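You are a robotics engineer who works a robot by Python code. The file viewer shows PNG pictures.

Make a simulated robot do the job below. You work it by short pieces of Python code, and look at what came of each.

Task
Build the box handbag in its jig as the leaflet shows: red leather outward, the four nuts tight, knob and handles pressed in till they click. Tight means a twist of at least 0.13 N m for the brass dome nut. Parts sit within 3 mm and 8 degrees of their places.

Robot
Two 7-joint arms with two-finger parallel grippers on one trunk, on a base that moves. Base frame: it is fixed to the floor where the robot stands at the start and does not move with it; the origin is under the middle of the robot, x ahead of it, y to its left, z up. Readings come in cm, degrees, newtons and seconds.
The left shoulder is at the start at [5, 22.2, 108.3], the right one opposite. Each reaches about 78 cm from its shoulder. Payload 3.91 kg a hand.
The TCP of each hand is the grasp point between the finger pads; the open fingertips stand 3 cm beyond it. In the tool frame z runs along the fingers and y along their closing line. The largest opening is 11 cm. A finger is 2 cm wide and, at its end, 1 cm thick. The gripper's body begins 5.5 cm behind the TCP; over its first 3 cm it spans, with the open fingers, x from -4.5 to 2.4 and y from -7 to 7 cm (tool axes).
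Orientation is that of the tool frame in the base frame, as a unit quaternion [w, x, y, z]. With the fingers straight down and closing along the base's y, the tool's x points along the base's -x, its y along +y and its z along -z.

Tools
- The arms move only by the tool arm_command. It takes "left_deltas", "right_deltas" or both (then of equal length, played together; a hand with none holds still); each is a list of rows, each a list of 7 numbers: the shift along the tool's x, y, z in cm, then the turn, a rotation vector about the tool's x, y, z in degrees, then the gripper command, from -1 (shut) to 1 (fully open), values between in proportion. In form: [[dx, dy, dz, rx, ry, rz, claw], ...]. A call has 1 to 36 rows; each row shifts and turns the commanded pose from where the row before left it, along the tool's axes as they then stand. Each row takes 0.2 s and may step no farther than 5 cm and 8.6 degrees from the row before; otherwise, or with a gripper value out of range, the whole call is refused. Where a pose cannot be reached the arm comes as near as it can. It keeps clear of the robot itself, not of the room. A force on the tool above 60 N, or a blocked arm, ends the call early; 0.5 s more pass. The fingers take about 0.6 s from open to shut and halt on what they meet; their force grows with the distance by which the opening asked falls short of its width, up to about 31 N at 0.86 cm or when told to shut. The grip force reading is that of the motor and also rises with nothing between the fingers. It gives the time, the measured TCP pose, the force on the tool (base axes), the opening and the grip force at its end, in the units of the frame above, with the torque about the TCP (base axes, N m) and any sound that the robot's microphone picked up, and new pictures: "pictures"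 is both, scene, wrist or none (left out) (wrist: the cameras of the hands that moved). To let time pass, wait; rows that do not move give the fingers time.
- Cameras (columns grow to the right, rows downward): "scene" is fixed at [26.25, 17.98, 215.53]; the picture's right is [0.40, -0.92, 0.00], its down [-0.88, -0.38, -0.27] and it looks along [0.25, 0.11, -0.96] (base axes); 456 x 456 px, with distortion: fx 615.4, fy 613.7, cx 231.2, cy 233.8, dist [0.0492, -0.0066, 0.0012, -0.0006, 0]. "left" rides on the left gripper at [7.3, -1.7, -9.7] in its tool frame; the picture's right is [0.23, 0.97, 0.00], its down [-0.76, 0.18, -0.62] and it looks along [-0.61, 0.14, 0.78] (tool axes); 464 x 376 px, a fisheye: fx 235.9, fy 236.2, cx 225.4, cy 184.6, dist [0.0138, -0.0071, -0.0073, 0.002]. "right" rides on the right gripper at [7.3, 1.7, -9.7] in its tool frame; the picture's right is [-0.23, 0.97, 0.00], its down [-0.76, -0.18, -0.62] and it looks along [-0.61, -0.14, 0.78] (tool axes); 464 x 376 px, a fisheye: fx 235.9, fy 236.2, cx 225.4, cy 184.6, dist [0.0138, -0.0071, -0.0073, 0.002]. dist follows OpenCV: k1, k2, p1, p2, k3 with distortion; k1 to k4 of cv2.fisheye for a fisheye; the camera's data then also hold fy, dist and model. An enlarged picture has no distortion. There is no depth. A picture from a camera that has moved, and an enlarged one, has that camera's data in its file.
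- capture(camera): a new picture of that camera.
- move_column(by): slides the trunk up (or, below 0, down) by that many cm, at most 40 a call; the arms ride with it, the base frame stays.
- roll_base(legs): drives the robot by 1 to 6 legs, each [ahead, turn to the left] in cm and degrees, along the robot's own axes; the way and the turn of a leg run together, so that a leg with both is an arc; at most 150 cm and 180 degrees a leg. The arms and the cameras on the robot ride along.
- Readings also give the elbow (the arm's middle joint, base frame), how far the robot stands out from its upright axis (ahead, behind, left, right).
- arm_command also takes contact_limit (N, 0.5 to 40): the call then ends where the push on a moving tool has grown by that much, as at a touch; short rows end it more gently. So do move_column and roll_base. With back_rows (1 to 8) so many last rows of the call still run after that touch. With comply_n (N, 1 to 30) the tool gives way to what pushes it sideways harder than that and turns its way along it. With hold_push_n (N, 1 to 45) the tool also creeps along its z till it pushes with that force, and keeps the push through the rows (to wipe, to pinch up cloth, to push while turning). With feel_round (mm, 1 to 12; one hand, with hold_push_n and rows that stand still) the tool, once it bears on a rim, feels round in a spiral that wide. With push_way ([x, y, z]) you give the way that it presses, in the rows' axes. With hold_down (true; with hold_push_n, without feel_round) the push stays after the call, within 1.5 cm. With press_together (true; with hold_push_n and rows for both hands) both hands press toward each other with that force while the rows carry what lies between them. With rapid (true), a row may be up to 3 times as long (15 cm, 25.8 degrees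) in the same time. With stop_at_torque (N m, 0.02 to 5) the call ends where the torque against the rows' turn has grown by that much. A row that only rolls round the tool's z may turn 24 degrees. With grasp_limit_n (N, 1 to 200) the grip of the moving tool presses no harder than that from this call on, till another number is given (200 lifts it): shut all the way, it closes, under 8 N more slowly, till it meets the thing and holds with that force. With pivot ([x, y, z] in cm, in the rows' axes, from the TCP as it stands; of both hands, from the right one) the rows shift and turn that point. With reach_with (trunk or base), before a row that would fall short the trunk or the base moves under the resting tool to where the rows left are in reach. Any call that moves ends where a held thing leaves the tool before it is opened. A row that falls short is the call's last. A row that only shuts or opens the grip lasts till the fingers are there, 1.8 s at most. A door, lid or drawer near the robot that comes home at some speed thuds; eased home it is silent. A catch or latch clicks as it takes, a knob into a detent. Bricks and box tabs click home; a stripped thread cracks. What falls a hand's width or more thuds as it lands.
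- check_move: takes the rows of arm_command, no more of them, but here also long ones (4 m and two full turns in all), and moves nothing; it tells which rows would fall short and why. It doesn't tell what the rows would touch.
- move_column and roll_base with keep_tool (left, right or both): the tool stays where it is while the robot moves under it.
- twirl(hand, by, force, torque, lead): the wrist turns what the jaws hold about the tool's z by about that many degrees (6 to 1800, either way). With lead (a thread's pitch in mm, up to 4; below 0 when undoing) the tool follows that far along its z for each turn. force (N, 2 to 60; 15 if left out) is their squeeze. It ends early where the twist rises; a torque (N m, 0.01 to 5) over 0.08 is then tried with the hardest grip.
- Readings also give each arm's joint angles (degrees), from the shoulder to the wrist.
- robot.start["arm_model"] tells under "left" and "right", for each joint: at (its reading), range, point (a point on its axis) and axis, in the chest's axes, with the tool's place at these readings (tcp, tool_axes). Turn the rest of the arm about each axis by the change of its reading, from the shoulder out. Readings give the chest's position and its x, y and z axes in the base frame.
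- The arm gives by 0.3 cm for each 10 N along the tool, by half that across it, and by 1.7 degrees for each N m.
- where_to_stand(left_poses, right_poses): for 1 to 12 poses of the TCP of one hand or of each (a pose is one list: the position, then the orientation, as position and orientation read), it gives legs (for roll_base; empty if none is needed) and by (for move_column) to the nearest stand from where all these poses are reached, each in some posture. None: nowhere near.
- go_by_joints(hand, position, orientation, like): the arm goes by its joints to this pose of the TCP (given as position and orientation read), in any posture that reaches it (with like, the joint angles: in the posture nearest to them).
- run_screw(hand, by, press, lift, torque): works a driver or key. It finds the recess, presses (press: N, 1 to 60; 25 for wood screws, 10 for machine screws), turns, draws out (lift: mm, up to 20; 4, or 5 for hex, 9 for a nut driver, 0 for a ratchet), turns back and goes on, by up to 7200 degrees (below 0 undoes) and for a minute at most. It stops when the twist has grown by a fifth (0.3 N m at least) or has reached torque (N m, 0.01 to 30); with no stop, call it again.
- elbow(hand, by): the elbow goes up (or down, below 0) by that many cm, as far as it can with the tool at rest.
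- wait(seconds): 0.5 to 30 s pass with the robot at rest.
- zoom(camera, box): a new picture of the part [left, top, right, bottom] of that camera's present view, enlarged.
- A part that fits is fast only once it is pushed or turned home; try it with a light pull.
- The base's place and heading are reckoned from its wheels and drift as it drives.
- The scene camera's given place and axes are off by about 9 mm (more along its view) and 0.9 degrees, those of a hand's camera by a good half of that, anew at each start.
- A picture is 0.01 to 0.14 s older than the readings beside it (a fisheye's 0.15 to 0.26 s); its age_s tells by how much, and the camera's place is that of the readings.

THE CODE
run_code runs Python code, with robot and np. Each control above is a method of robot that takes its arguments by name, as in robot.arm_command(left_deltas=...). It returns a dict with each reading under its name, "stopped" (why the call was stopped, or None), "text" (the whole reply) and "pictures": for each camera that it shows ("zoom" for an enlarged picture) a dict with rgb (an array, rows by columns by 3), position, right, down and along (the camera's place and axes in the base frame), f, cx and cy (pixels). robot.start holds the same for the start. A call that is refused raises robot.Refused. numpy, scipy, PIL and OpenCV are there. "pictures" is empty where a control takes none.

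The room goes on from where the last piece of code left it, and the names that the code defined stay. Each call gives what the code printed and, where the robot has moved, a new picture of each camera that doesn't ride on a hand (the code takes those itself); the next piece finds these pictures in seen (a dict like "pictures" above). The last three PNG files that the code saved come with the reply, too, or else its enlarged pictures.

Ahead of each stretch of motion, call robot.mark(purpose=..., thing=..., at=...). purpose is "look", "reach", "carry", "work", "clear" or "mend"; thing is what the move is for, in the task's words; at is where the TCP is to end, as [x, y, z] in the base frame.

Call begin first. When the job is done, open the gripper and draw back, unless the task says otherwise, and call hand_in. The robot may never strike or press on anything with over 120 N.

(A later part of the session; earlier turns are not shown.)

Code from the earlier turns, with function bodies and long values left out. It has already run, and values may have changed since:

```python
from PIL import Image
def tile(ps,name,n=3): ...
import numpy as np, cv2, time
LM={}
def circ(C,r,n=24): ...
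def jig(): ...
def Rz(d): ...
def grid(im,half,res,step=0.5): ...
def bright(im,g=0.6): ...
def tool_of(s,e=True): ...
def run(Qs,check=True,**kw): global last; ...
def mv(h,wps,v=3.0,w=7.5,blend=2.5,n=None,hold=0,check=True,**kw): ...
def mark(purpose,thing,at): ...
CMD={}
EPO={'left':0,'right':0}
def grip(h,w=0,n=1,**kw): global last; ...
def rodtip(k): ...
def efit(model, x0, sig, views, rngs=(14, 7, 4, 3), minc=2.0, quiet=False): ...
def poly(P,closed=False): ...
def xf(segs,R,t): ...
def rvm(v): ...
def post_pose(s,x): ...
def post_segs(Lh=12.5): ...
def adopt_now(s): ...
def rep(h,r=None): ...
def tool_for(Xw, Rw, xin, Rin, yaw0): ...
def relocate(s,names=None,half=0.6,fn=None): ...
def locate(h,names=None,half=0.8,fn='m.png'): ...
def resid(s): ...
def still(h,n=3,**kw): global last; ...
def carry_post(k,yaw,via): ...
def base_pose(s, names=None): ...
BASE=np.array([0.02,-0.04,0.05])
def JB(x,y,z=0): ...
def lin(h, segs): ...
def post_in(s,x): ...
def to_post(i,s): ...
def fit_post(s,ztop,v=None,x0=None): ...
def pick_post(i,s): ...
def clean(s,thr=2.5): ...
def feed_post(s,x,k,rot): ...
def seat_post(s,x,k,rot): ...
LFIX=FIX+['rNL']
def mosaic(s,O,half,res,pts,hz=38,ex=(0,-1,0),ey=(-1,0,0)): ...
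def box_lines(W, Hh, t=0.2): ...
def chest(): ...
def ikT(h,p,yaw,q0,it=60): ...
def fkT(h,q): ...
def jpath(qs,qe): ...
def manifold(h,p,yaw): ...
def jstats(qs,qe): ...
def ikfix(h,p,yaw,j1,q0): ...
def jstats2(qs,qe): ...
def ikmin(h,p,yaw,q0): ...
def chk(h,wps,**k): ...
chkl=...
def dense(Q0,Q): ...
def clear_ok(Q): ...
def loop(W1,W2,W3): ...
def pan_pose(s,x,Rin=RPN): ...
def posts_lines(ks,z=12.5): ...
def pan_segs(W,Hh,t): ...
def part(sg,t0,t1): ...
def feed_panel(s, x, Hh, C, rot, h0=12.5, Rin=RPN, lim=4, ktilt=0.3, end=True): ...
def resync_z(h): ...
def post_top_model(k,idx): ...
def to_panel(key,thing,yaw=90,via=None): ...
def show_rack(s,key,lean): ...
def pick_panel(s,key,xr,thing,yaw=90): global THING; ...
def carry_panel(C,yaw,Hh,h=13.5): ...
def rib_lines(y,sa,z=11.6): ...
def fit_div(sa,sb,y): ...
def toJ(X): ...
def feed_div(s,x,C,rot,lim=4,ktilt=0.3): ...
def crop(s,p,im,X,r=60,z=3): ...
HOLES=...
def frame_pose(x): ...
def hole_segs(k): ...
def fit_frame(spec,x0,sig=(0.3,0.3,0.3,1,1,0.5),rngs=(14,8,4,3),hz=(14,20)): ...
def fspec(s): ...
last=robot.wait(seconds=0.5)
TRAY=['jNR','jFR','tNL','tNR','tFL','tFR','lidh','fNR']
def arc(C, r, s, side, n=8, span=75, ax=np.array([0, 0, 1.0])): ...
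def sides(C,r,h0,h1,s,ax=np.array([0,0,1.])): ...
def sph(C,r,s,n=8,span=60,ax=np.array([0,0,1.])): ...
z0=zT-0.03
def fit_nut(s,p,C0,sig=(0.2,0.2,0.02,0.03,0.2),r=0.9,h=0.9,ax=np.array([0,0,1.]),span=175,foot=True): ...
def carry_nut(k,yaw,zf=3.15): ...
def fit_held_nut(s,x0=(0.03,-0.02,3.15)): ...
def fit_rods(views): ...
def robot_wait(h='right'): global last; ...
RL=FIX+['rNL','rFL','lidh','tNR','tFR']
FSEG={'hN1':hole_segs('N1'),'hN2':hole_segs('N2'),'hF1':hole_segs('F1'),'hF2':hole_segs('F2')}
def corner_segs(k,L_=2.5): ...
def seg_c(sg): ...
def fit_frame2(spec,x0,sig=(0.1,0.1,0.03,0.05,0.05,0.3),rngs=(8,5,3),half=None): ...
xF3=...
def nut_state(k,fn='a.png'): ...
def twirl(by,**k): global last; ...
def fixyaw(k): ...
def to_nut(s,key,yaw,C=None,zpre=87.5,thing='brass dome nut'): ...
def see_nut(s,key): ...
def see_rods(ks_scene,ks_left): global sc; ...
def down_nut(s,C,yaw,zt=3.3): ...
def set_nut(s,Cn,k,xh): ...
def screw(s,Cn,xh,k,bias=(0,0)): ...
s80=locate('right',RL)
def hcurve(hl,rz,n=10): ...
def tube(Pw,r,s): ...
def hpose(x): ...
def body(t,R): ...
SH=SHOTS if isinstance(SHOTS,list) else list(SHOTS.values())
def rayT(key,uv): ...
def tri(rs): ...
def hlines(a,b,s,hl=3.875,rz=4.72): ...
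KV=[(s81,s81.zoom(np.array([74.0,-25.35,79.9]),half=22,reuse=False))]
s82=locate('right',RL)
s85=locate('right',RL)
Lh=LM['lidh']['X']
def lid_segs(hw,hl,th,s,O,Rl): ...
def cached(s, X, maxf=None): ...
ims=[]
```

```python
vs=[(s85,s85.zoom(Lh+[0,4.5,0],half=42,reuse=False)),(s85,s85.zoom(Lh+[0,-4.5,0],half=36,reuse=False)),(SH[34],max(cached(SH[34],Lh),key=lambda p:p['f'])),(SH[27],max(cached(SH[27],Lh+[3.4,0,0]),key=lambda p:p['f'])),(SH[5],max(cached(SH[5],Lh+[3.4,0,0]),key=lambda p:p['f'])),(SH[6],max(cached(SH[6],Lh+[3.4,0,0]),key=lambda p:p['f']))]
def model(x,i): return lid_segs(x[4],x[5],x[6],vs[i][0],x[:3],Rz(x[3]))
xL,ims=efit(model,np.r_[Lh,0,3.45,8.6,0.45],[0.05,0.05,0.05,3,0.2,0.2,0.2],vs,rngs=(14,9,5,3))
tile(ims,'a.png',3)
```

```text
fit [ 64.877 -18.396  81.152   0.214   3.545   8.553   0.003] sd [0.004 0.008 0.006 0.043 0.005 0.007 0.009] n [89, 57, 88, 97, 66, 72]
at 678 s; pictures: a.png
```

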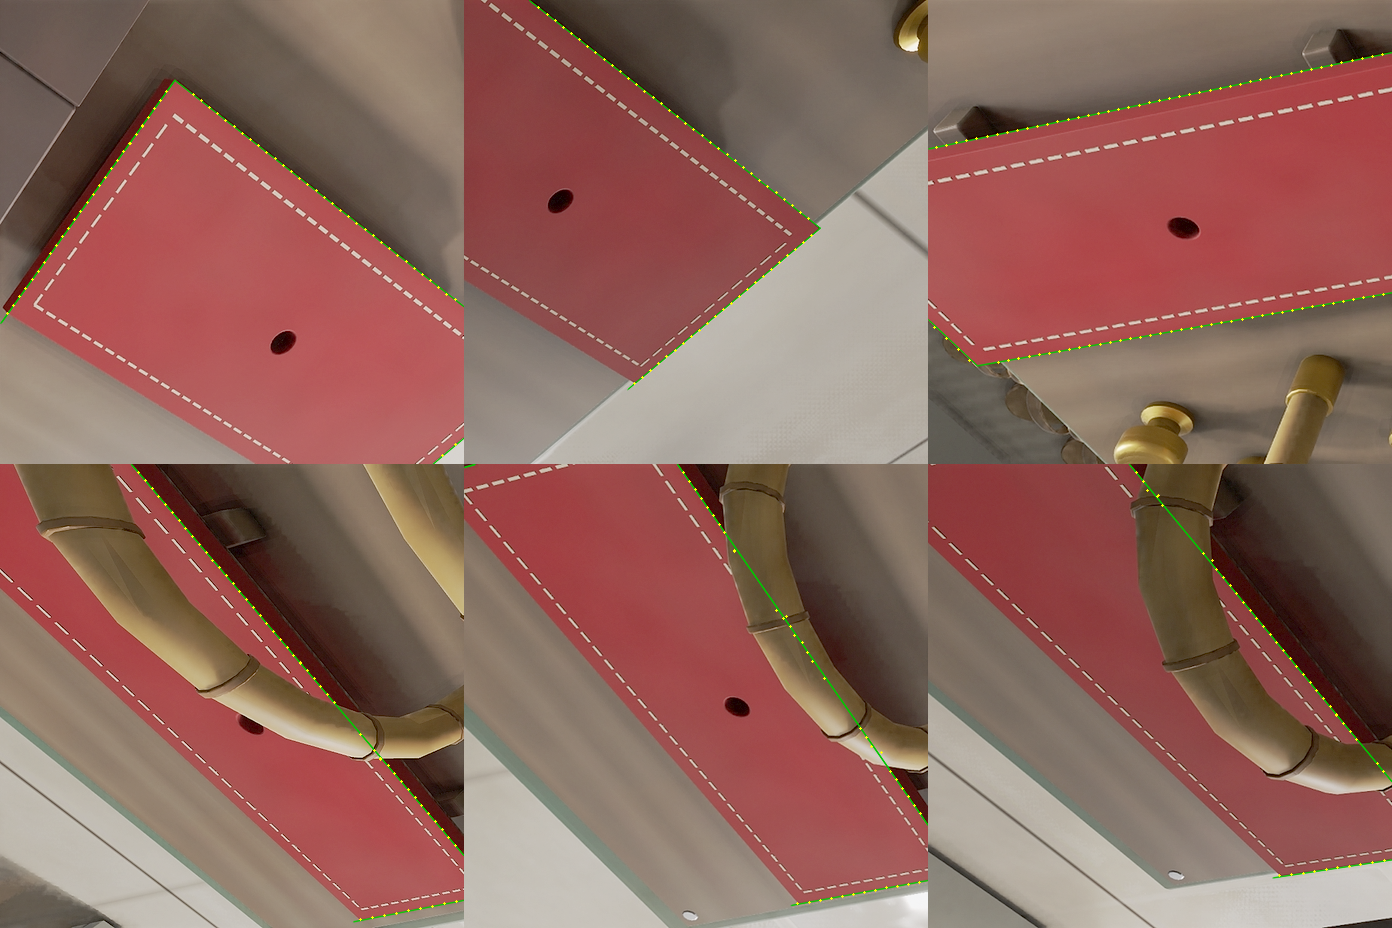

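```python
def vdrop(s,p,uvt,uvb,z):
    X=np.ravel(s.onz(p,uvt,z)); zs=np.linspace(0,2.3,231); d=[np.linalg.norm(s.px(X-[0,0,k],p)[0]-uvb) for k in zs]; i=np.argmin(d); return np.round(X,2),zs[i],round(d[i],1)
p1=s85.zoom(Lh+[3.4,8.5,0],half=16,reuse=False); p2=s85.zoom(Lh+[-3.4,8.5,0],half=16,reuse=False)
print(vdrop(s85,p1,(208,257.5),(186,253),81.15),vdrop(s85,p2,(223,240),(210.5,229),81.15))
p=vs[1][1]; print(s85.onz(p,(355,228),81.15),s85.onz(p,(171,384),81.15),s85.onz(p,(97,201),81.15))
def sub(segs,L=2.0):
    out=[]
    for a,b in segs:
        a=np.array(a,float);b=np.array(b,float);n=max(1,int(np.ceil(np.linalg.norm(b-a)/L))); out+=[(a+(b-a)*i/n,a+(b-a)*(i+1)/n) for i in range(n)]
    return out
# side view strip of the far edge, projected on to the plane of that edge
ims=[]
for i in (27,6):
    s=SH[i]; p=max(cached(s,Lh+[3.4,0,0]),key=lambda p:p['f'])
    ims.append(grid(bright(s.warp(p,Lh+[3.4,3,-1],(0,1,0),(0,0,-1),(4,2),0.0125),0.45),(4,2),0.0125,0.5))
tile(ims,'a.png',2)
```

```text
(array([68.39, -9.86, 81.15]), np.float64(0.5899999999999999), np.float64(0.7)) (array([61.66, -9.87, 81.15]), np.float64(0.5599999999999999), np.float64(1.9))
[[ 68.435 -26.925  81.15 ]] [[ 61.644 -27.021  81.15 ]] [[ 65.043 -18.45   81.15 ]]
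at 678 s; pictures: a.png
```

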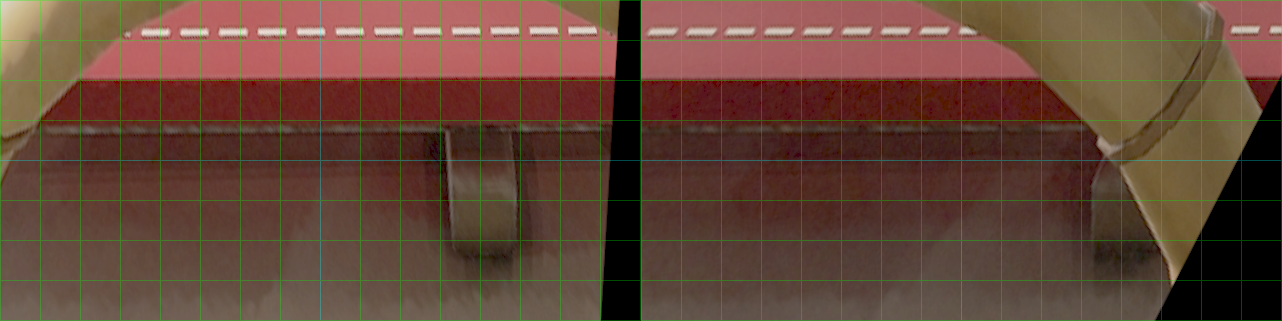

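```python
THING='lid'
adopt_now(s85); p0=CMD['right']['p'].copy(); LID=np.array([65.04,-18.43,81.15]); G=np.r_[LID[:2],86.3]
print(chkl('right',[(np.r_[p0[:2],100.5],-140),(np.r_[G[:2],97],-90),(np.r_[G[:2],83.6],-90),(np.r_[G[:2],101],-90),(JB(0,0,21),-90),(JB(0,0,16.3),-90)]))
mark('reach',THING,G)
mv('right',[(np.r_[p0[:2],101],None,None,(0,0,0)),(np.r_[G[:2]+[-1,2.5],98],-90,8.4),(G+[0,0,4],),(G,)],v=3.4,w=8.2,blend=3.5,hold=2)
s86=locate('right',TRAY+['jNL','jFL','fNL']); clean(s86)
def see_lid(s,x0,sig=(0.3,0.3,0.02,2),rngs=(12,7,4,3)):
    O=np.array(x0[:3]); vs=[(s,s.zoom(O+Rz(x0[3])@np.array(q),half=40,margin=150,reuse=False)) for q in ([-2,6.5,0],[2,6.5,0],[0,-4,0])]
    def model(x,i): return sub(lid_segs(3.39,8.56,0.6,s,x[:3],Rz(x[3]))[:4],1.5)
    return efit(model,x0,sig,vs,rngs=rngs)
x,ims=see_lid(s86,np.r_[LID,0.1]); tile(ims+[bright(s86.p['rgb'],0.7)],'a.png',2)
```

```text
every row is in reach
R t=680.7 p [ 64.9  -18.17  86.22] yaw -90.0 tilt [0.  0.2] F [-0.8  0.1  0.2] M [-0.01  0.01 -0.01] w 8.42 gf 0.1 q [ 104   64 -113  124  -91   78  -32] []
n 3 res [0.1 0.2 0.4]
shot 120 tool at [ 65.083 -18.241  86.185] yaw -89.93 tilt [0.028 0.192] | minus cmd [ 0.043  0.189 -0.115] 0.07 [0.028 0.192]
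fit [ 65.027 -18.409  81.13    0.135] sd [0.006 0.002 0.007 0.05 ] n [32, 64, 24]
at 681 s; pictures: scene, a.png
```

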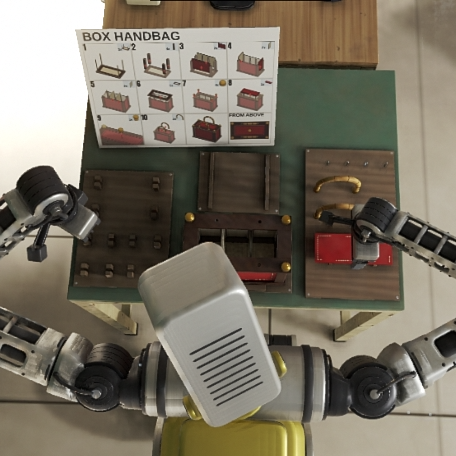

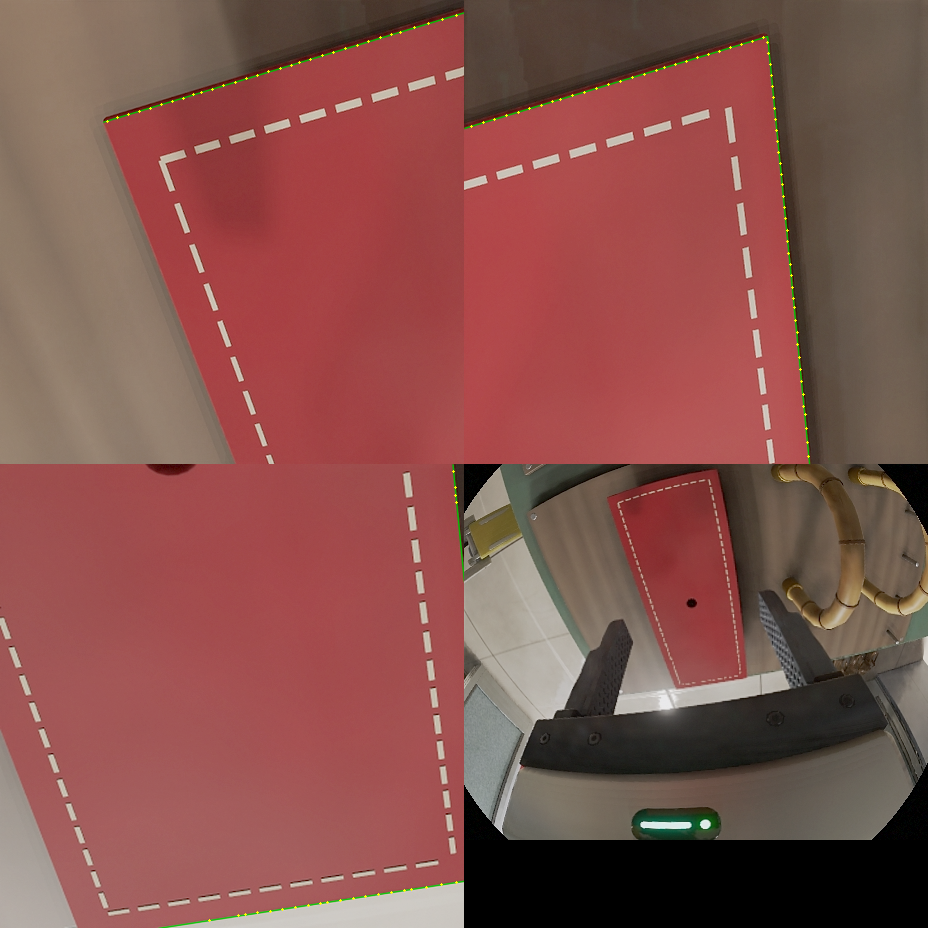

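```python
def lid_segs(hw,hl,th,s,O,Rl):
    P=np.array([(-hw,-hl,0),(hw,-hl,0),(hw,hl,0),(-hw,hl,0)]); return xf([(P[i],P[(i+1)%4]) for i in range(4)],Rl,O)
def see_lid(s,x0,sig=(0.3,0.3,0.02,2),rngs=(12,7,4,3)):
    O=np.array(x0[:3]); vs=[(s,s.zoom(O+Rz(x0[3])@np.array(q),half=hh,margin=150,reuse=False)) for q,hh in (([-2,6.5,0],40),([2,6.5,0],40),([0,-4,0],55))]
    def model(x,i): return sub(lid_segs(3.39,8.56,0.6,s,x[:3],Rz(x[3]))[:4],1.5)
    return efit(model,x0,sig,vs,rngs=rngs)
x,ims=see_lid(s86,x,sig=(0.3,0.3,0.1,2)); LID=x[:3].copy(); LIDY=x[3]
HS=[(s86,s86.zoom(np.array(q),half=45,margin=150,reuse=False)) for q in ([73,-18,84],[73,-12,85.5],[79.45,-18,84])]
tile([bright(v[1]['rgb'],0.7) for v in HS],'b.png',3)
adopt_now(s86); G=np.r_[LID[:2],LID[2]-0.6+0.03+3]
mark('reach',THING,G)
Q=lin('right',[(G+[0,0,1.0],-90+LIDY,8.0,(0,0,0),0.6),(G,None,7.8,None,0.35)])
run({'right':np.r_[Q,Q[-1:],Q[-1:]]},contact_limit=4); assert not last['stopped']
s=locate('right',TRAY+['jNL','jFL','fNL']); clean(s); x2,ims=see_lid(s,x,sig=(0.3,0.3,0.1,2)); t,R=tool_of(s); print('lid top in tool',R.T@(x2[:3]-t))
tile([ims[2],bright(s.p['rgb'],0.7)],'a.png',2)
```

```text
fit [ 65.029 -18.408  81.122   0.175] sd [0.003 0.002 0.007 0.027] n [65, 63, 83]
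R t=682.5 p [ 64.88 -18.66  83.64] yaw -90.0 tilt [ 0.1 -0.2] F [ 0.3 -0.2 -0.5] M [-0.01 -0.04 -0.01] w 7.79 gf 0.2 q [ 100   65 -115  123  -95   75  -32] []
n 3 res [0.2 0.2 0.2]
shot 121 tool at [ 64.973 -18.575  83.596] yaw -89.96 tilt [ 0.061 -0.169] | minus cmd [-0.057 -0.166  0.044] -0.13 [ 0.061 -0.169]
fit [ 65.033 -18.367  81.104   0.223] sd [0.003 0.002 0.008 0.027] n [58, 57, 79]
lid top in tool [0.205 0.053 2.492]
at 683 s; pictures: scene, b.png, a.png
```

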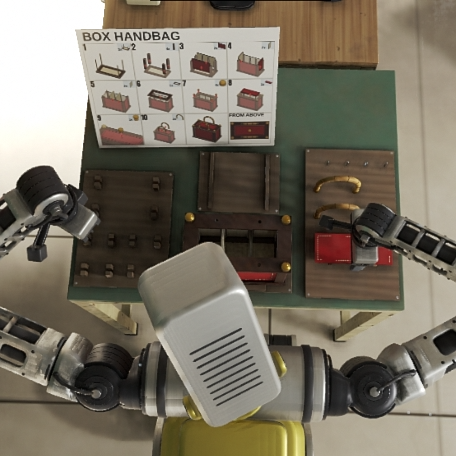

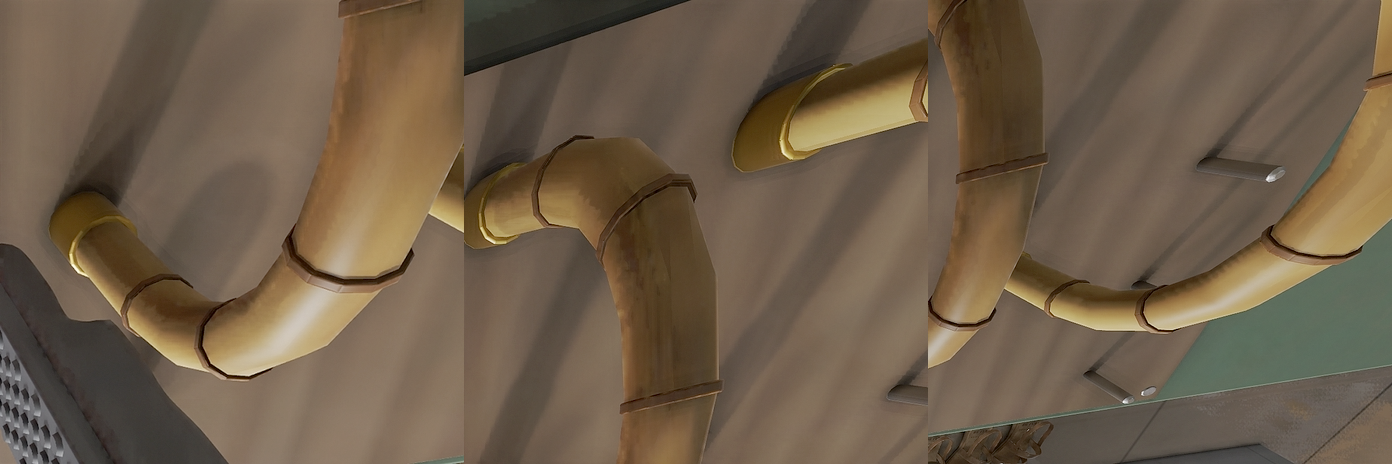

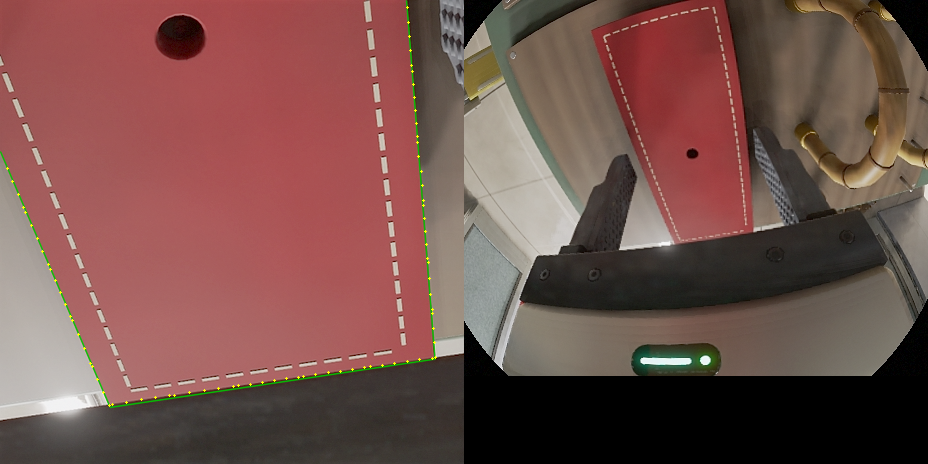

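```python
s87=s
p=s.zoom(t+R@[0,-3.9,2],half=30,reuse=False)
im=s.warp(p,t+R@[0,-3.9,2],-R[:,0],R[:,2],(2,2),0.01)
p2=s.zoom(t+R@[0,3.9,2],half=30,reuse=False)
im2=s.warp(p2,t+R@[0,3.9,2],R[:,0],R[:,2],(2,2),0.01)
tile([grid(bright(im,0.5),(2,2),0.01,0.5),grid(bright(im2,0.5),(2,2),0.01,0.5),bright(p['rgb'],0.5)],'a.png',3)
```

```text
at 683 s; pictures: a.png
```

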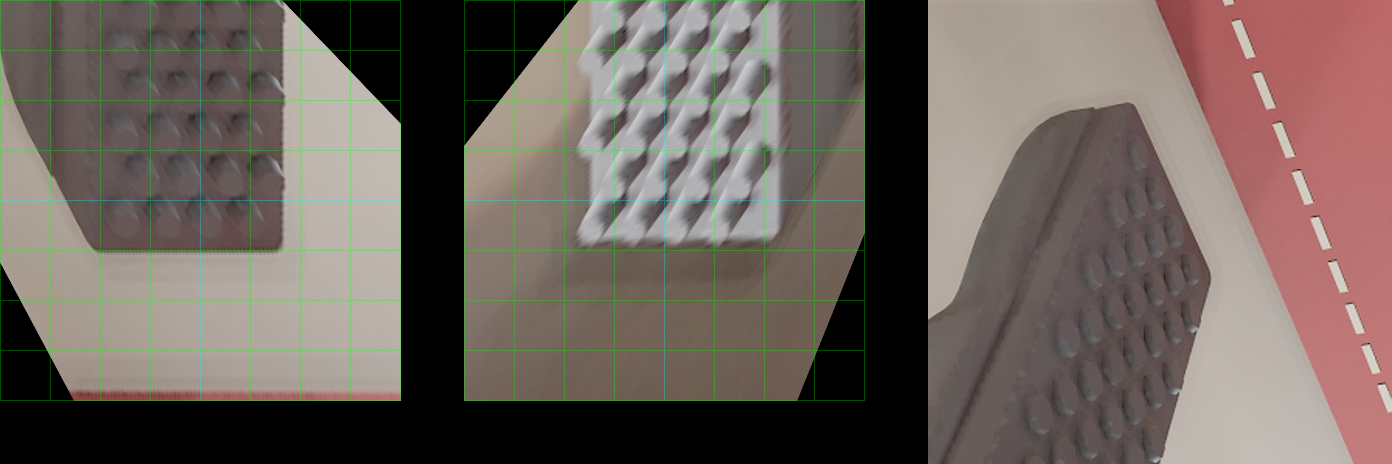

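```python
G=CMD['right']['p']+np.array([0.03,0.15,-0.28])
mark('reach',THING,G)
run({'right':lin('right',[(G,None,7.6,None,0.3)])})
grip('right',0); robot_wait()
def fit_held_lid(s,x0=(0.05,0,2.2,0,0,0),sig=(0.3,0.1,0.15,0.5,1.0,0.5)):
    # lid pose in the tool frame: centre of its top face, small turns; lid x along tool y, lid y along tool x, lid z against tool z
    t,R=tool_of(s); B0=np.array([[0,1,0],[1,0,0],[0,0,-1.]]).T
    def pose(x): return t+R@x[:3],R@rvm(x[3:6])@B0
    O,Rl=pose(np.array(x0,float))
    vs=[(s,s.zoom(O+Rl@np.array(q),half=hh,margin=150,reuse=False)) for q,hh in (([-2,6.5,0],44),([2,6.5,0],44),([0,-3.5,0],60))]
    def model(x,i):
        O,Rl=pose(x); hw,hl=3.39,8.56
        sg=[((-hw,hl,0),(hw,hl,0)),((-hw,-hl,0),(hw,-hl,0))]+[((k*hw,1.6,0),(k*hw,hl,0)) for k in (-1,1)]+[((k*hw,-hl,0),(k*hw,-5.5,0)) for k in (-1,1)]
        return xf(sub(sg,1.5),Rl,O)
    x,ims=efit(model,x0,sig,vs,rngs=(14,8,4,3)); return x,pose(x),ims
s88=locate('right',TRAY+['jNL','jFL','fNL']); clean(s88); xl,(O,Rl),ims=fit_held_lid(s88); tile(ims+[bright(s88.p['rgb'],0.7)],'a.png',4)
```

```text
R t=683.4 p [ 65.   -18.35  83.59] yaw -90.0 tilt [ 0.1 -0.2] F [-0.9  0.7 -0.3] M [0.   0.03 0.01] w 7.6 gf 0.0 q [ 100   64 -115  123  -95   74  -32] []
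R t=684.5 p [ 65.05 -18.35  83.61] yaw -90.0 tilt [ 0.1 -0.1] F [-0.3 -0.5 -1. ] M [ 0.03 -0.02  0.  ] w 6.28 gf 30.1 q [ 100   64 -115  123  -95   74  -32] []
R t=685.0 p [ 65.05 -18.35  83.61] yaw -90.0 tilt [ 0.1 -0.1] F [-0.4  0.1  0.4] M [-0.01  0.02  0.  ] w 6.28 gf 29.7 q [ 100   64 -115  123  -95   74  -32] []
n 3 res [0.3 0.4 2.4]
shot 122 tool at [ 65.065 -18.417  83.444] yaw -89.95 tilt [ 0.017 -0.143] | minus cmd [ 0.006 -0.159  0.172] -0.13 [ 0.017 -0.143]
fit [ 0.06  -0.142  2.667  0.198  0.006  0.37 ] sd [0.003 0.007 0.009 0.237 0.069 0.049] n [63, 63, 33]
at 685 s; pictures: scene, a.png
```

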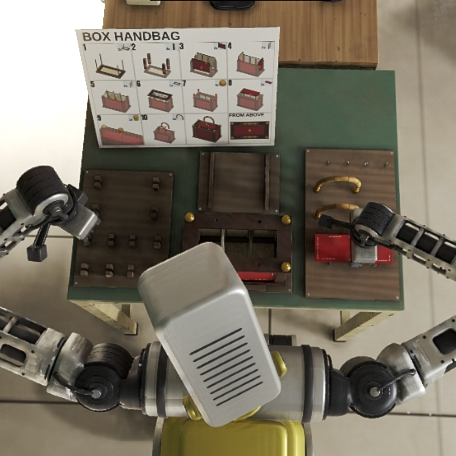

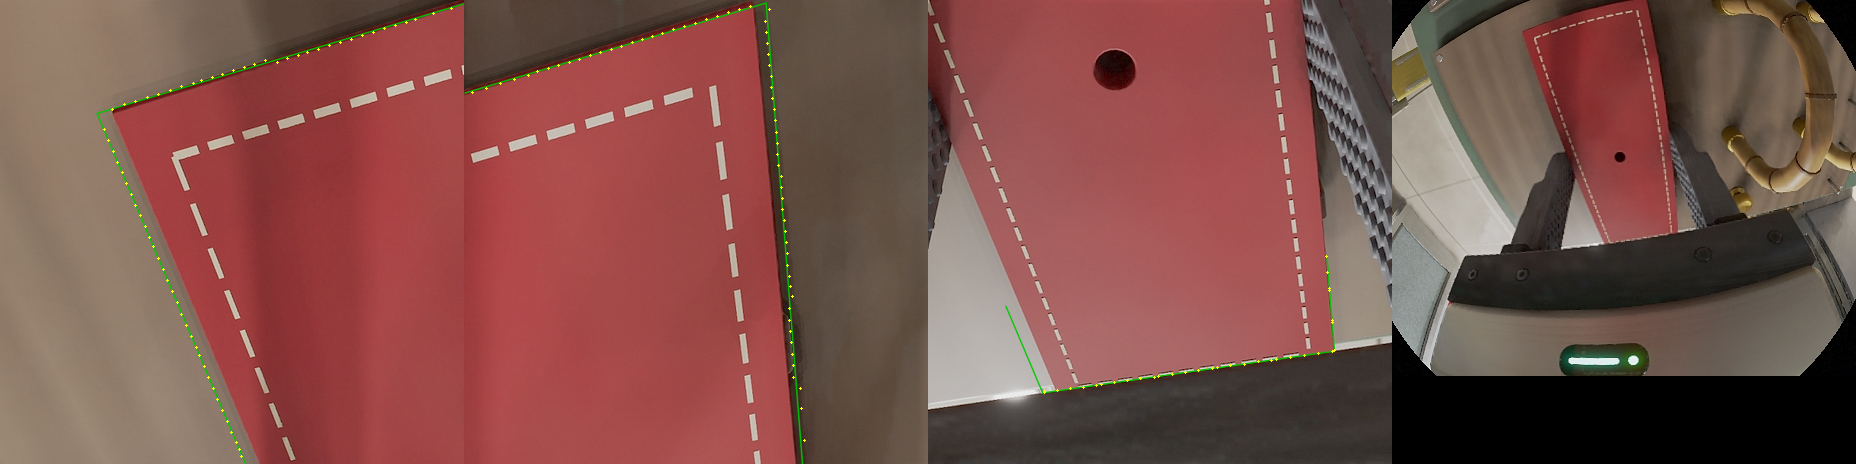

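```python
def fit_held_lid(s,x0=(0.05,0,2.4,0,0,0),sig=(0.3,0.1,0.15,0.5,1.0,0.5),rngs=(8,5,3)):
    t,R=tool_of(s); B0=np.array([[0,1,0],[1,0,0],[0,0,-1.]]).T
    def pose(x): return t+R@x[:3],R@rvm(x[3:6])@B0
    O,Rl=pose(np.array(x0,float))
    vs=[(s,s.zoom(O+Rl@np.array(q),half=hh,margin=150,reuse=False)) for q,hh in (([-2,6.5,0],48),([2,6.5,0],48),([0,-2.5,0],66))]
    def model(x,i):
        O,Rl=pose(x); hw,hl=3.39,8.56
        sg=[((-hw,hl,0),(hw,hl,0))]+[((k*hw,1.6,0),(k*hw,hl,0)) for k in (-1,1)]+[((k*hw,-hl+0.8,0),(k*hw,-4.5,0)) for k in (-1,1)]
        return xf(sub(sg,1.5)+poly(circ((0,0,0),0.335,12)),Rl,O)
    x,ims=efit(model,x0,sig,vs,rngs=rngs); return x,pose(x),ims
xl,(O,Rl),ims=fit_held_lid(s88,(-0.05,0,2.45,0,0,0.2))
t,R=tool_of(s88)
p=s88.zoom(t+R@[0,-3.3,2.4],half=24,reuse=False); p2=s88.zoom(t+R@[0,3.3,2.4],half=24,reuse=False)
tile([cv2.resize(i,(348,348)) for i in ims+[bright(p['rgb'],0.5),bright(p2['rgb'],0.5)]],'a.png',3); print(O)
```

```text
fit [ 0.041 -0.044  2.367  0.205 -1.365 -0.13 ] sd [0.003 0.009 0.024 0.374 0.231 0.05 ] n [62, 62, 23]
[ 65.027 -18.376  81.076]
at 685 s; pictures: a.png
```

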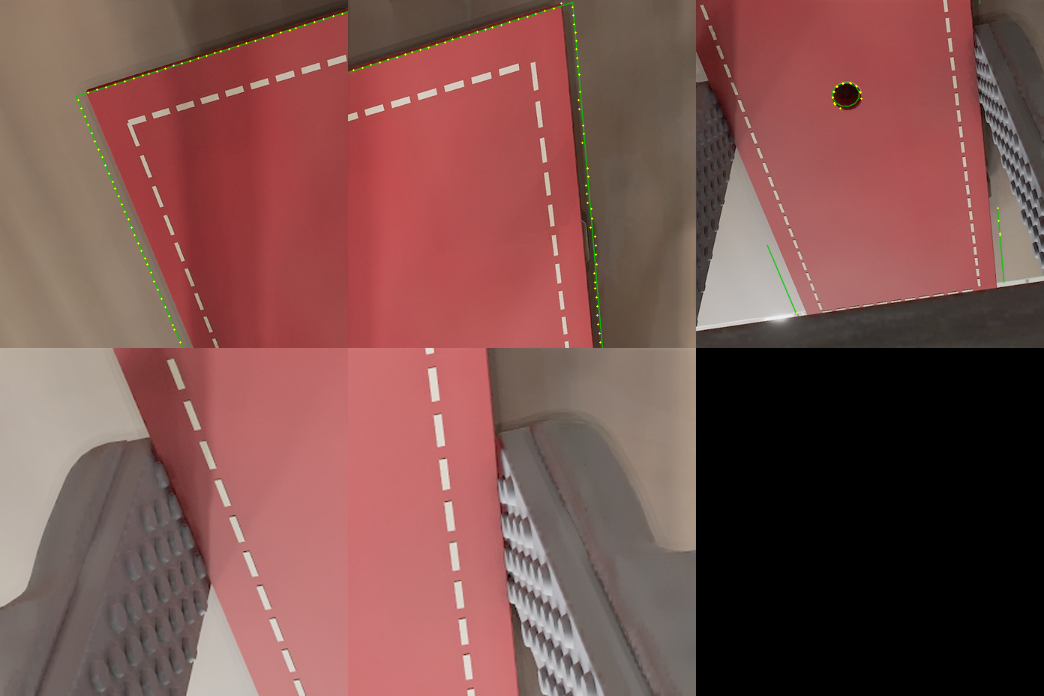

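```python
def fit_held_lid(s,x0=(0.05,0,2.4,0,0,0,3.25),sig=(0.3,0.1,0.15,0.5,0.5,0.5,0.2),rngs=(8,5,3)):
    t,R=tool_of(s); B0=np.array([[0,1,0],[1,0,0],[0,0,-1.]]).T
    def pose(x): return t+R@x[:3],R@rvm(x[3:6])@B0
    O,Rl=pose(np.array(x0,float))
    vs=[(s,s.zoom(O+Rl@np.array(q),half=hh,margin=150,reuse=False)) for q,hh in (([-2,6.5,0],48),([2,6.5,0],48),([0,-2.5,0],66))]
    def model(x,i):
        O,Rl=pose(x); hw,hl=x[6],8.56
        sg=[((-hw,hl,0),(hw,hl,0))]+[((k*hw,1.6,0),(k*hw,hl,0)) for k in (-1,1)]+[((k*hw,-hl+0.8,0),(k*hw,-4.5,0)) for k in (-1,1)]
        return xf(sub(sg,1.5)+poly(circ((0,0,0),0.335,12)),Rl,O)
    x,ims=efit(model,x0,sig,vs,rngs=rngs); return x,pose(x),ims
xl,(O,Rl),ims=fit_held_lid(s88,(0.05,-0.04,2.37,0,0,0,3.22)); print(O)
s=s87; p=max(cached(s,LID+[0,-4,0]),key=lambda p:-p['f'])
a=s87.top(s87.p,LID,10,0.05); b=s88.top(s88.p,LID,10,0.05)
tile([cv2.resize(i,(400,400)) for i in ims[1:]]+[grid(a,10,0.05,1),grid(b,10,0.05,1)],'a.png',2)
```

```text
fit [ 0.024 -0.013  2.375  0.214 -0.159 -0.13   3.157] sd [0.003 0.007 0.022 0.382 0.169 0.04  0.007] n [61, 65, 35]
[ 65.058 -18.393  81.069]
at 685 s; pictures: a.png
```

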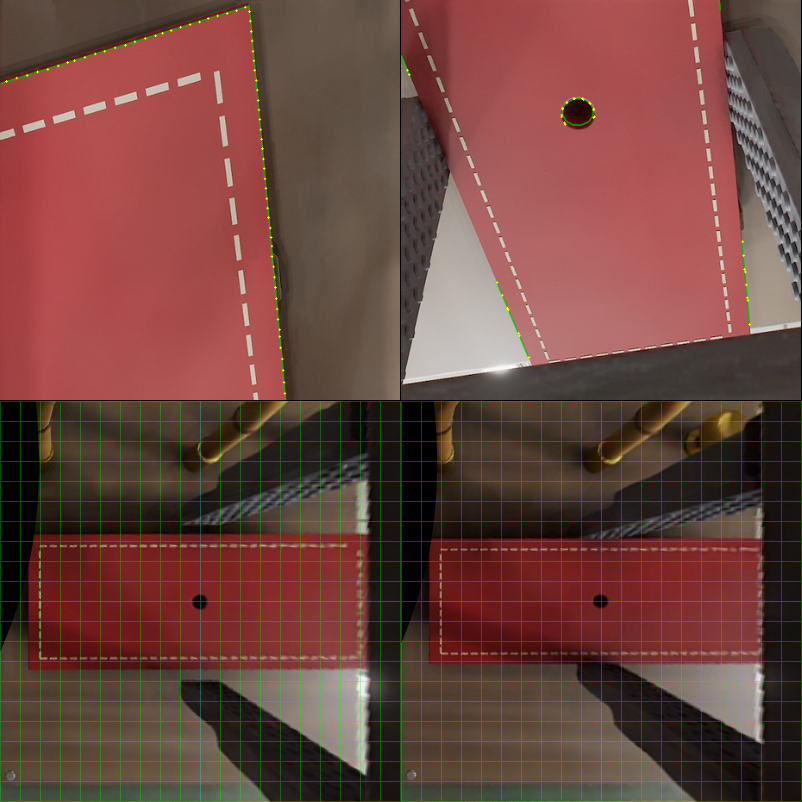

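```python
adopt_now(s88); p0=CMD['right']['p'].copy()
Of,Rf=frame_pose(xF3); print(xF3,Of)
yawJ=jig()[1]+BASE[2]+xF3[5]; print(yawJ)
tg=np.r_[JB(xF3[0],xF3[1],0)[:2],JB(0,0,13.29)[2]+0.6+2.37+1.3]
mark('carry',THING,tg)
mv('right',[(p0+[0,0,14],),(np.r_[p0[:2]+[-0.7,7],101],None,None,(0,0,0)),(np.r_[tg[:2],101],-90+yawJ),(tg,)],v=3.2,w=8,blend=4,hold=2,grasp_limit_n=15)
s89=locate('right',RL); clean(s89)
xl,(O,Rl),ims=fit_held_lid(s89,np.r_[xl[:6],3.25]); print(toJ(O))
tile([cv2.resize(i,(376,376)) for i in ims[1:]]+[bright(s89.p['rgb'],0.7)],'a.png',3)
```

```text
[-0.006 -0.067 13.281 -0.005 -0.002 -0.149] [62.471  7.77  93.305]
-0.006428320288167422
R t=688.5 p [62.43  8.   97.47] yaw -90.0 tilt [ 0.1 -0.2] F [ 0.   0.1 -0.5] M [-0.   -0.01  0.02] w 6.39 gf 16.8 q [115  15 -99 110 -68  80   1] []
n 2 res [0.4 0.4]
shot 123 tool at [62.422  7.983 97.465] yaw -89.94 tilt [ 0.103 -0.087] | minus cmd [-0.049  0.213 -0.119] 0.07 [ 0.103 -0.087]
fit [ 0.062 -0.007  2.319  0.115 -0.102 -0.139  3.206] sd [0.003 0.008 0.021 0.386 0.162 0.039 0.007] n [62, 63, 32]
[[-0.059  0.212 15.123]]
at 689 s; pictures: scene, a.png
```

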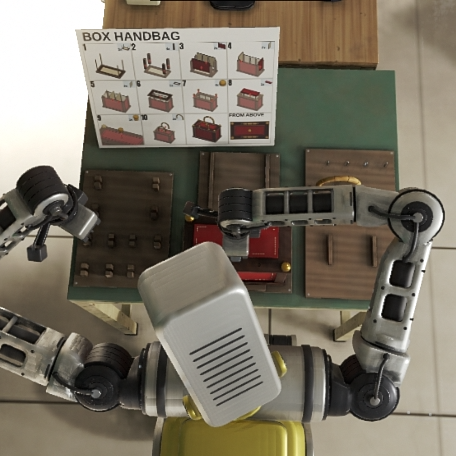

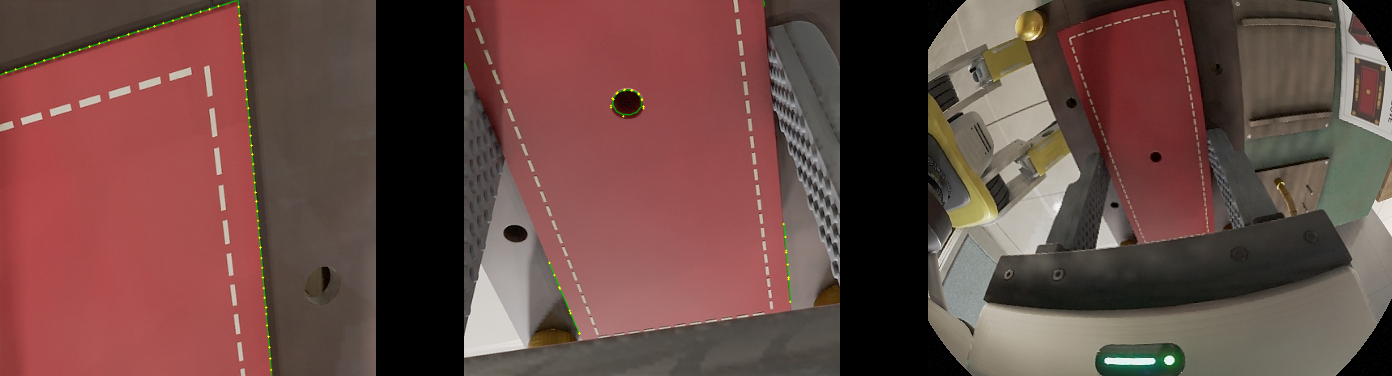

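```python
print(list(FSEG.keys()),HOLES)
def see_frame(s,x0,holes=((-4.6,4.5),(4.6,4.5),(-4.6,-4.5)),edges=(),sig=(0.2,0.2,0.15,0.15,0.15,0.3),half=22):
    O,Rf=frame_pose(x0); it=[poly(circ((*h,0),0.35,16)) for h in holes]+[sub([e],1.5) for e in edges]
    cs=[np.mean([np.add(a,b)/2 for a,b in g],0) for g in it]
    vs=[(s,s.zoom(O+Rf@c,half=half if i<len(holes) else 45,margin=150,reuse=False)) for i,c in enumerate(cs)]
    def model(x,i): O,Rf=frame_pose(x); return xf(it[i],Rf,O)
    return efit(model,x0,sig,vs,rngs=(14,8,4,3))
xF,ims=see_frame(s89,xF3,edges=[((-6.1,0,0),(-6.1,8,0)),((6.1,0,0),(6.1,8,0))])
Of,Rf=frame_pose(xF); print('lid in frame',Rf.T@(O-Of), np.degrees(cv2.Rodrigues(Rf.T@Rl)[0].ravel()))
sl=locate('left',LFIX); clean(sl)
p=sl.zoom(JB(0,6,14.3),half=22,reuse=False)
tile([cv2.resize(i,(300,300)) for i in ims],'a.png',5); Image.fromarray(bright(p['rgb'],0.6)).save('b.png')
```

```text
['hN1', 'hN2', 'hF1', 'hF2', 'cNL', 'cNR', 'cFL', 'cFR'] {'NL': (-5, 10, 0.32), 'NR': (-5, -10, 0.32), 'FL': (5, 10, 0.32), 'FR': (5, -10, 0.32), 'N1': (-4.6, 4.5, 0.35), 'N2': (-4.6, -4.5, 0.35), 'F1': (4.6, 4.5, 0.35), 'F2': (4.6, -4.5, 0.35)}
fit [ 0.021 -0.148 13.348  0.091 -0.055  0.075] sd [0.004 0.004 0.008 0.069 0.121 0.042] n [21, 22, 32, 43, 38]
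lid in frame [-0.078  0.363  1.774] [-0.09   0.083 -0.014]
n 7 res [0.1 0.2 0.2 0.2 0.3 0.3 2.7]
shot 124 tool at [ 60.745  37.075 108.852] yaw -29.85 tilt [-0.244 -0.348] | minus cmd [-0.255  0.075 -0.148] 0.15 [-0.244 -0.348]
at 689 s; pictures: a.png, b.png
```

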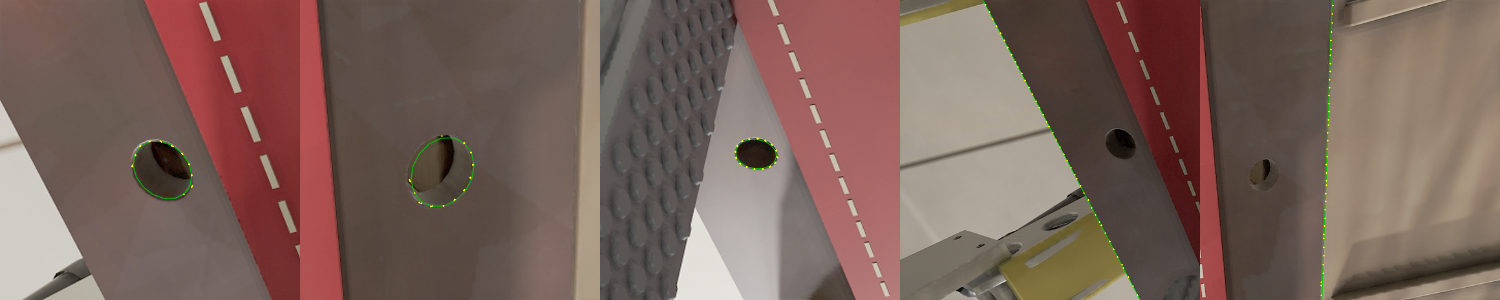

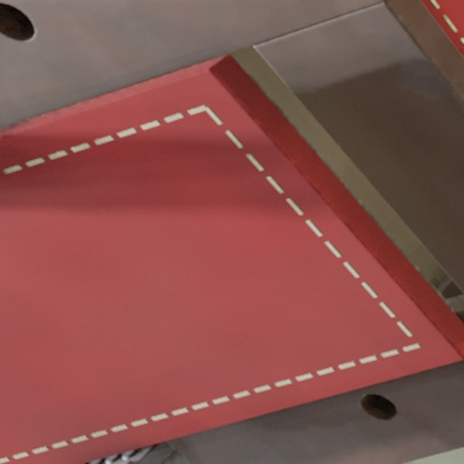

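```python
adopt_now(s89); p=CMD['right']['p']+np.array([0.07,-0.31,-0.5])
mark('carry',THING,p+[0,0,-0.7])
Q=lin('right',[(p,None,None,None,0.2)]); run({'right':np.r_[Q,Q[-1:],Q[-1:]]})
def lid_off(s,xl,xF):
    xl,(O,Rl),ims=fit_held_lid(s,xl); xF,im2=see_frame(s,xF,edges=[((-6.1,0,0),(-6.1,8,0)),((6.1,0,0),(6.1,8,0))])
    Of,Rf=frame_pose(xF); off=Rf.T@(O-Of); print('lid in frame',off, np.degrees(cv2.Rodrigues(Rf.T@Rl)[0].ravel()),'JB',toJ(O)); return xl,xF,off,ims+im2
s90=locate('right',RL); clean(s90); xl,xF,off,ims=lid_off(s90,xl,xF)
```

```text
R t=689.6 p [62.4   7.53 97.  ] yaw -90.0 tilt [ 0.1 -0.2] F [-0.3  0.4 -0.6] M [-0.01 -0.01 -0.03] w 6.39 gf 16.3 q [ 114   16 -100  110  -69   79    1] []
n 2 res [0.5 0.5]
shot 125 tool at [62.461  7.508 97.003] yaw -89.97 tilt [ 0.091 -0.112] | minus cmd [-0.031 -0.165  0.038] -0.04 [-0.012 -0.025]
fit [ 0.062 -0.006  2.318  0.114 -0.067 -0.127  3.206] sd [0.003 0.008 0.021 0.384 0.164 0.039 0.007] n [62, 63, 31]
fit [ 0.006 -0.143 13.266 -0.069  0.004  0.155] sd [0.004 0.003 0.008 0.063 0.116 0.035] n [24, 25, 32, 43, 38]
lid in frame [-0.025 -0.123  1.395] [ 0.093 -0.002 -0.144] JB [[-0.018 -0.264 14.662]]
at 690 s; pictures: scene, 1962_zoom.png, 1963_zoom.png, 1964_zoom.png
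```

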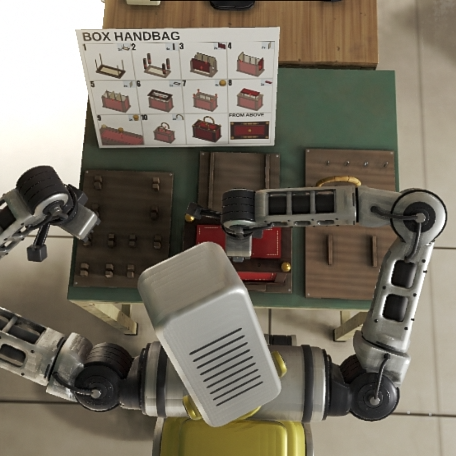

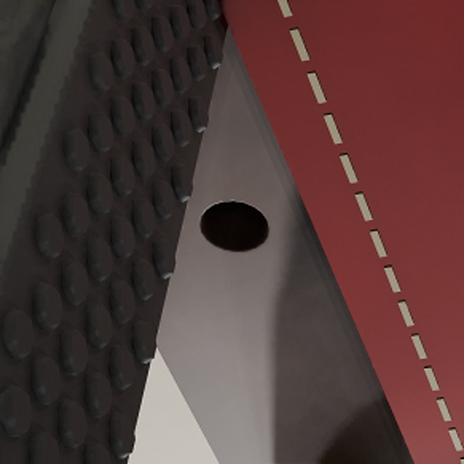

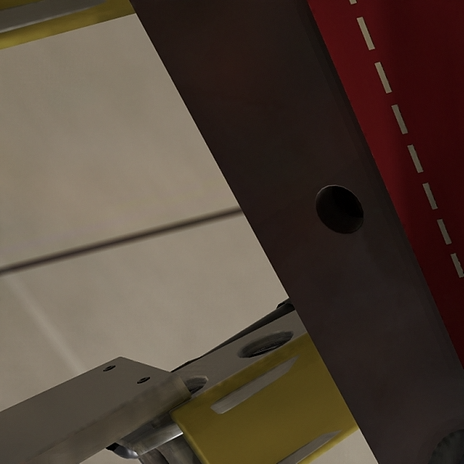

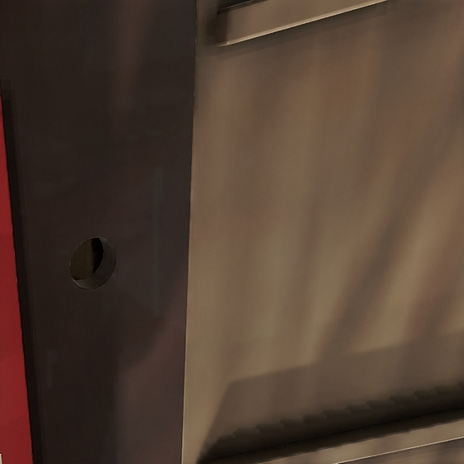

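```python
p=CMD['right']['p']+np.array([0.02,0.11,0])
mark('carry',THING,p+[0,0,-0.8])
Q=lin('right',[(p+[0,0,-0.12],None,None,None,0.12),(p+[0,0,-1.15],None,None,None,0.15)])
run({'right':Q},contact_limit=3); EPO['right']+=1
robot_wait(); s91=locate('right',RL); clean(s91); xl,xF,off,ims=lid_off(s91,xl,xF)
sl=locate('left',LFIX); clean(sl)
p=sl.zoom(JB(0,6,14),half=22,reuse=False)
tile([bright(p['rgb'],0.6),bright(s91.p['rgb'],0.7)],'a.png',2)
```

```text
R t=691.9 p [62.38  7.63 96.25] yaw -90.0 tilt [ 0.1 -0.2] F [ 1.3  0.1 -0.4] M [0.01 0.03 0.01] w 6.39 gf 16.8 q [ 114   15 -100  111  -70   79    1] ["stopped in row 9 (right hand): the force on the tool changed by as much as was asked; the commanded pose now lies on the row's line, as far along as t"]
R t=692.4 p [62.38  7.63 96.25] yaw -90.0 tilt [ 0.1 -0.2] F [-0.  -0.3 -0.7] M [-0.03  0.03 -0.01] w 6.39 gf 16.9 q [ 114   15 -100  111  -70   79    1] []
n 2 res [0.3 0.4]
shot 126 tool at [62.439  7.564 96.234] yaw -89.92 tilt [ 0.118 -0.144] | minus cmd [-0.073 -0.219  0.419] 0.01 [ 0.015 -0.058]
fit [ 0.062 -0.009  2.319  0.151 -0.008 -0.084  3.202] sd [0.003 0.008 0.021 0.384 0.163 0.039 0.007] n [62, 63, 31]
fit [-0.029 -0.163 13.28  -0.08  -0.027  0.221] sd [0.004 0.003 0.007 0.063 0.111 0.036] n [20, 30, 32, 45, 40]
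lid in frame [-0.013 -0.045  0.611] [ 0.19   0.033 -0.201] JB [[-0.042 -0.207 13.891]]
n 7 res [0.  0.2 0.2 0.3 0.3 0.3 3.1]
shot 127 tool at [ 60.739  37.086 108.85 ] yaw -29.81 tilt [-0.248 -0.319] | minus cmd [-0.261  0.086 -0.15 ] 0.19 [-0.248 -0.319]
at 692 s; pictures: scene, a.png
```

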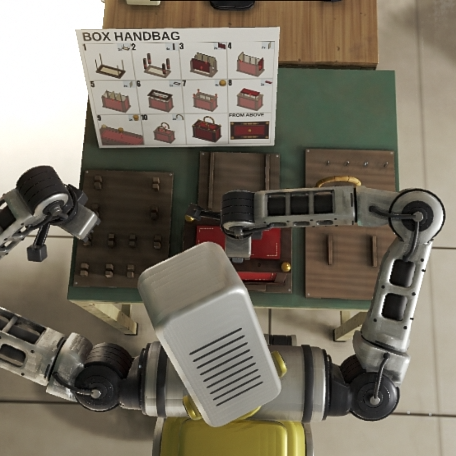

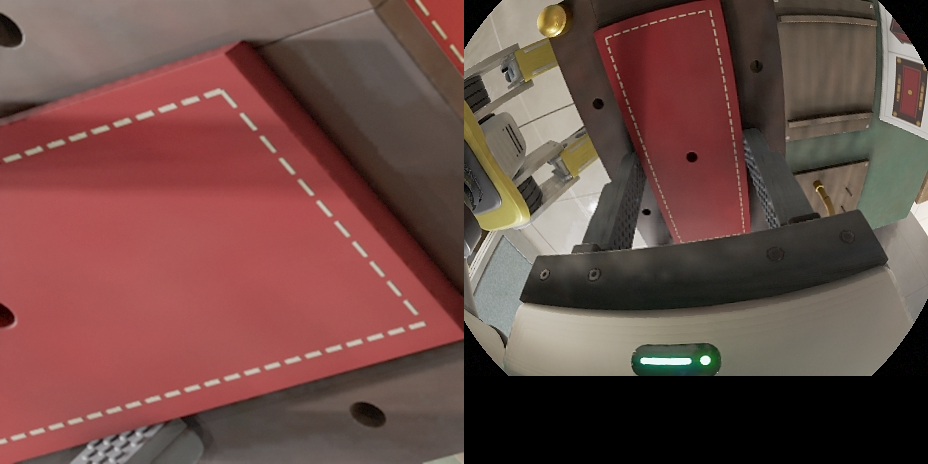

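```python
def knob_segs(C,s,ax=np.array([0,0,1.]),rf=0.8,hf=0.2,rh=1.0,h0=0.9,h1=1.5):
    return arc(C,rf,s,1,8,70,ax)+arc(C+ax*hf,rf,s,1,8,70,ax)+arc(C+ax*h0,rh,s,1,10,80,ax)+arc(C+ax*h1,rh,s,-1,10,80,ax)
def model(x,i): return knob_segs(np.r_[x[:2],z0],KVs[i][0],rf=x[2],hf=x[3],rh=x[4],h0=x[5],h1=x[6])
KVs=KV+[(SH[34],max(cached(SH[34],Lh),key=lambda p:p['f']))]
ims=[]
for s,p in KVs:
    C=np.array([74.0,-25.35,z0]); d=s.pose()[1]-C; d[2]=0; d/=np.linalg.norm(d); e=np.cross([0,0,1],d)
    ims.append(grid(bright(s.warp(p,C+[0,0,1],e,(0,0,-1),(2,2),0.01),0.7),(2,2),0.01,0.5)); print(s.id,np.degrees(np.arcsin((s.pose()[1]-C)[2]/np.linalg.norm(s.pose()[1]-C))))
tile(ims,'a.png',3)
```

```text
109 56.5648162672137
113 50.98414368332325
34 32.75067077381402
at 692 s; pictures: a.png
```

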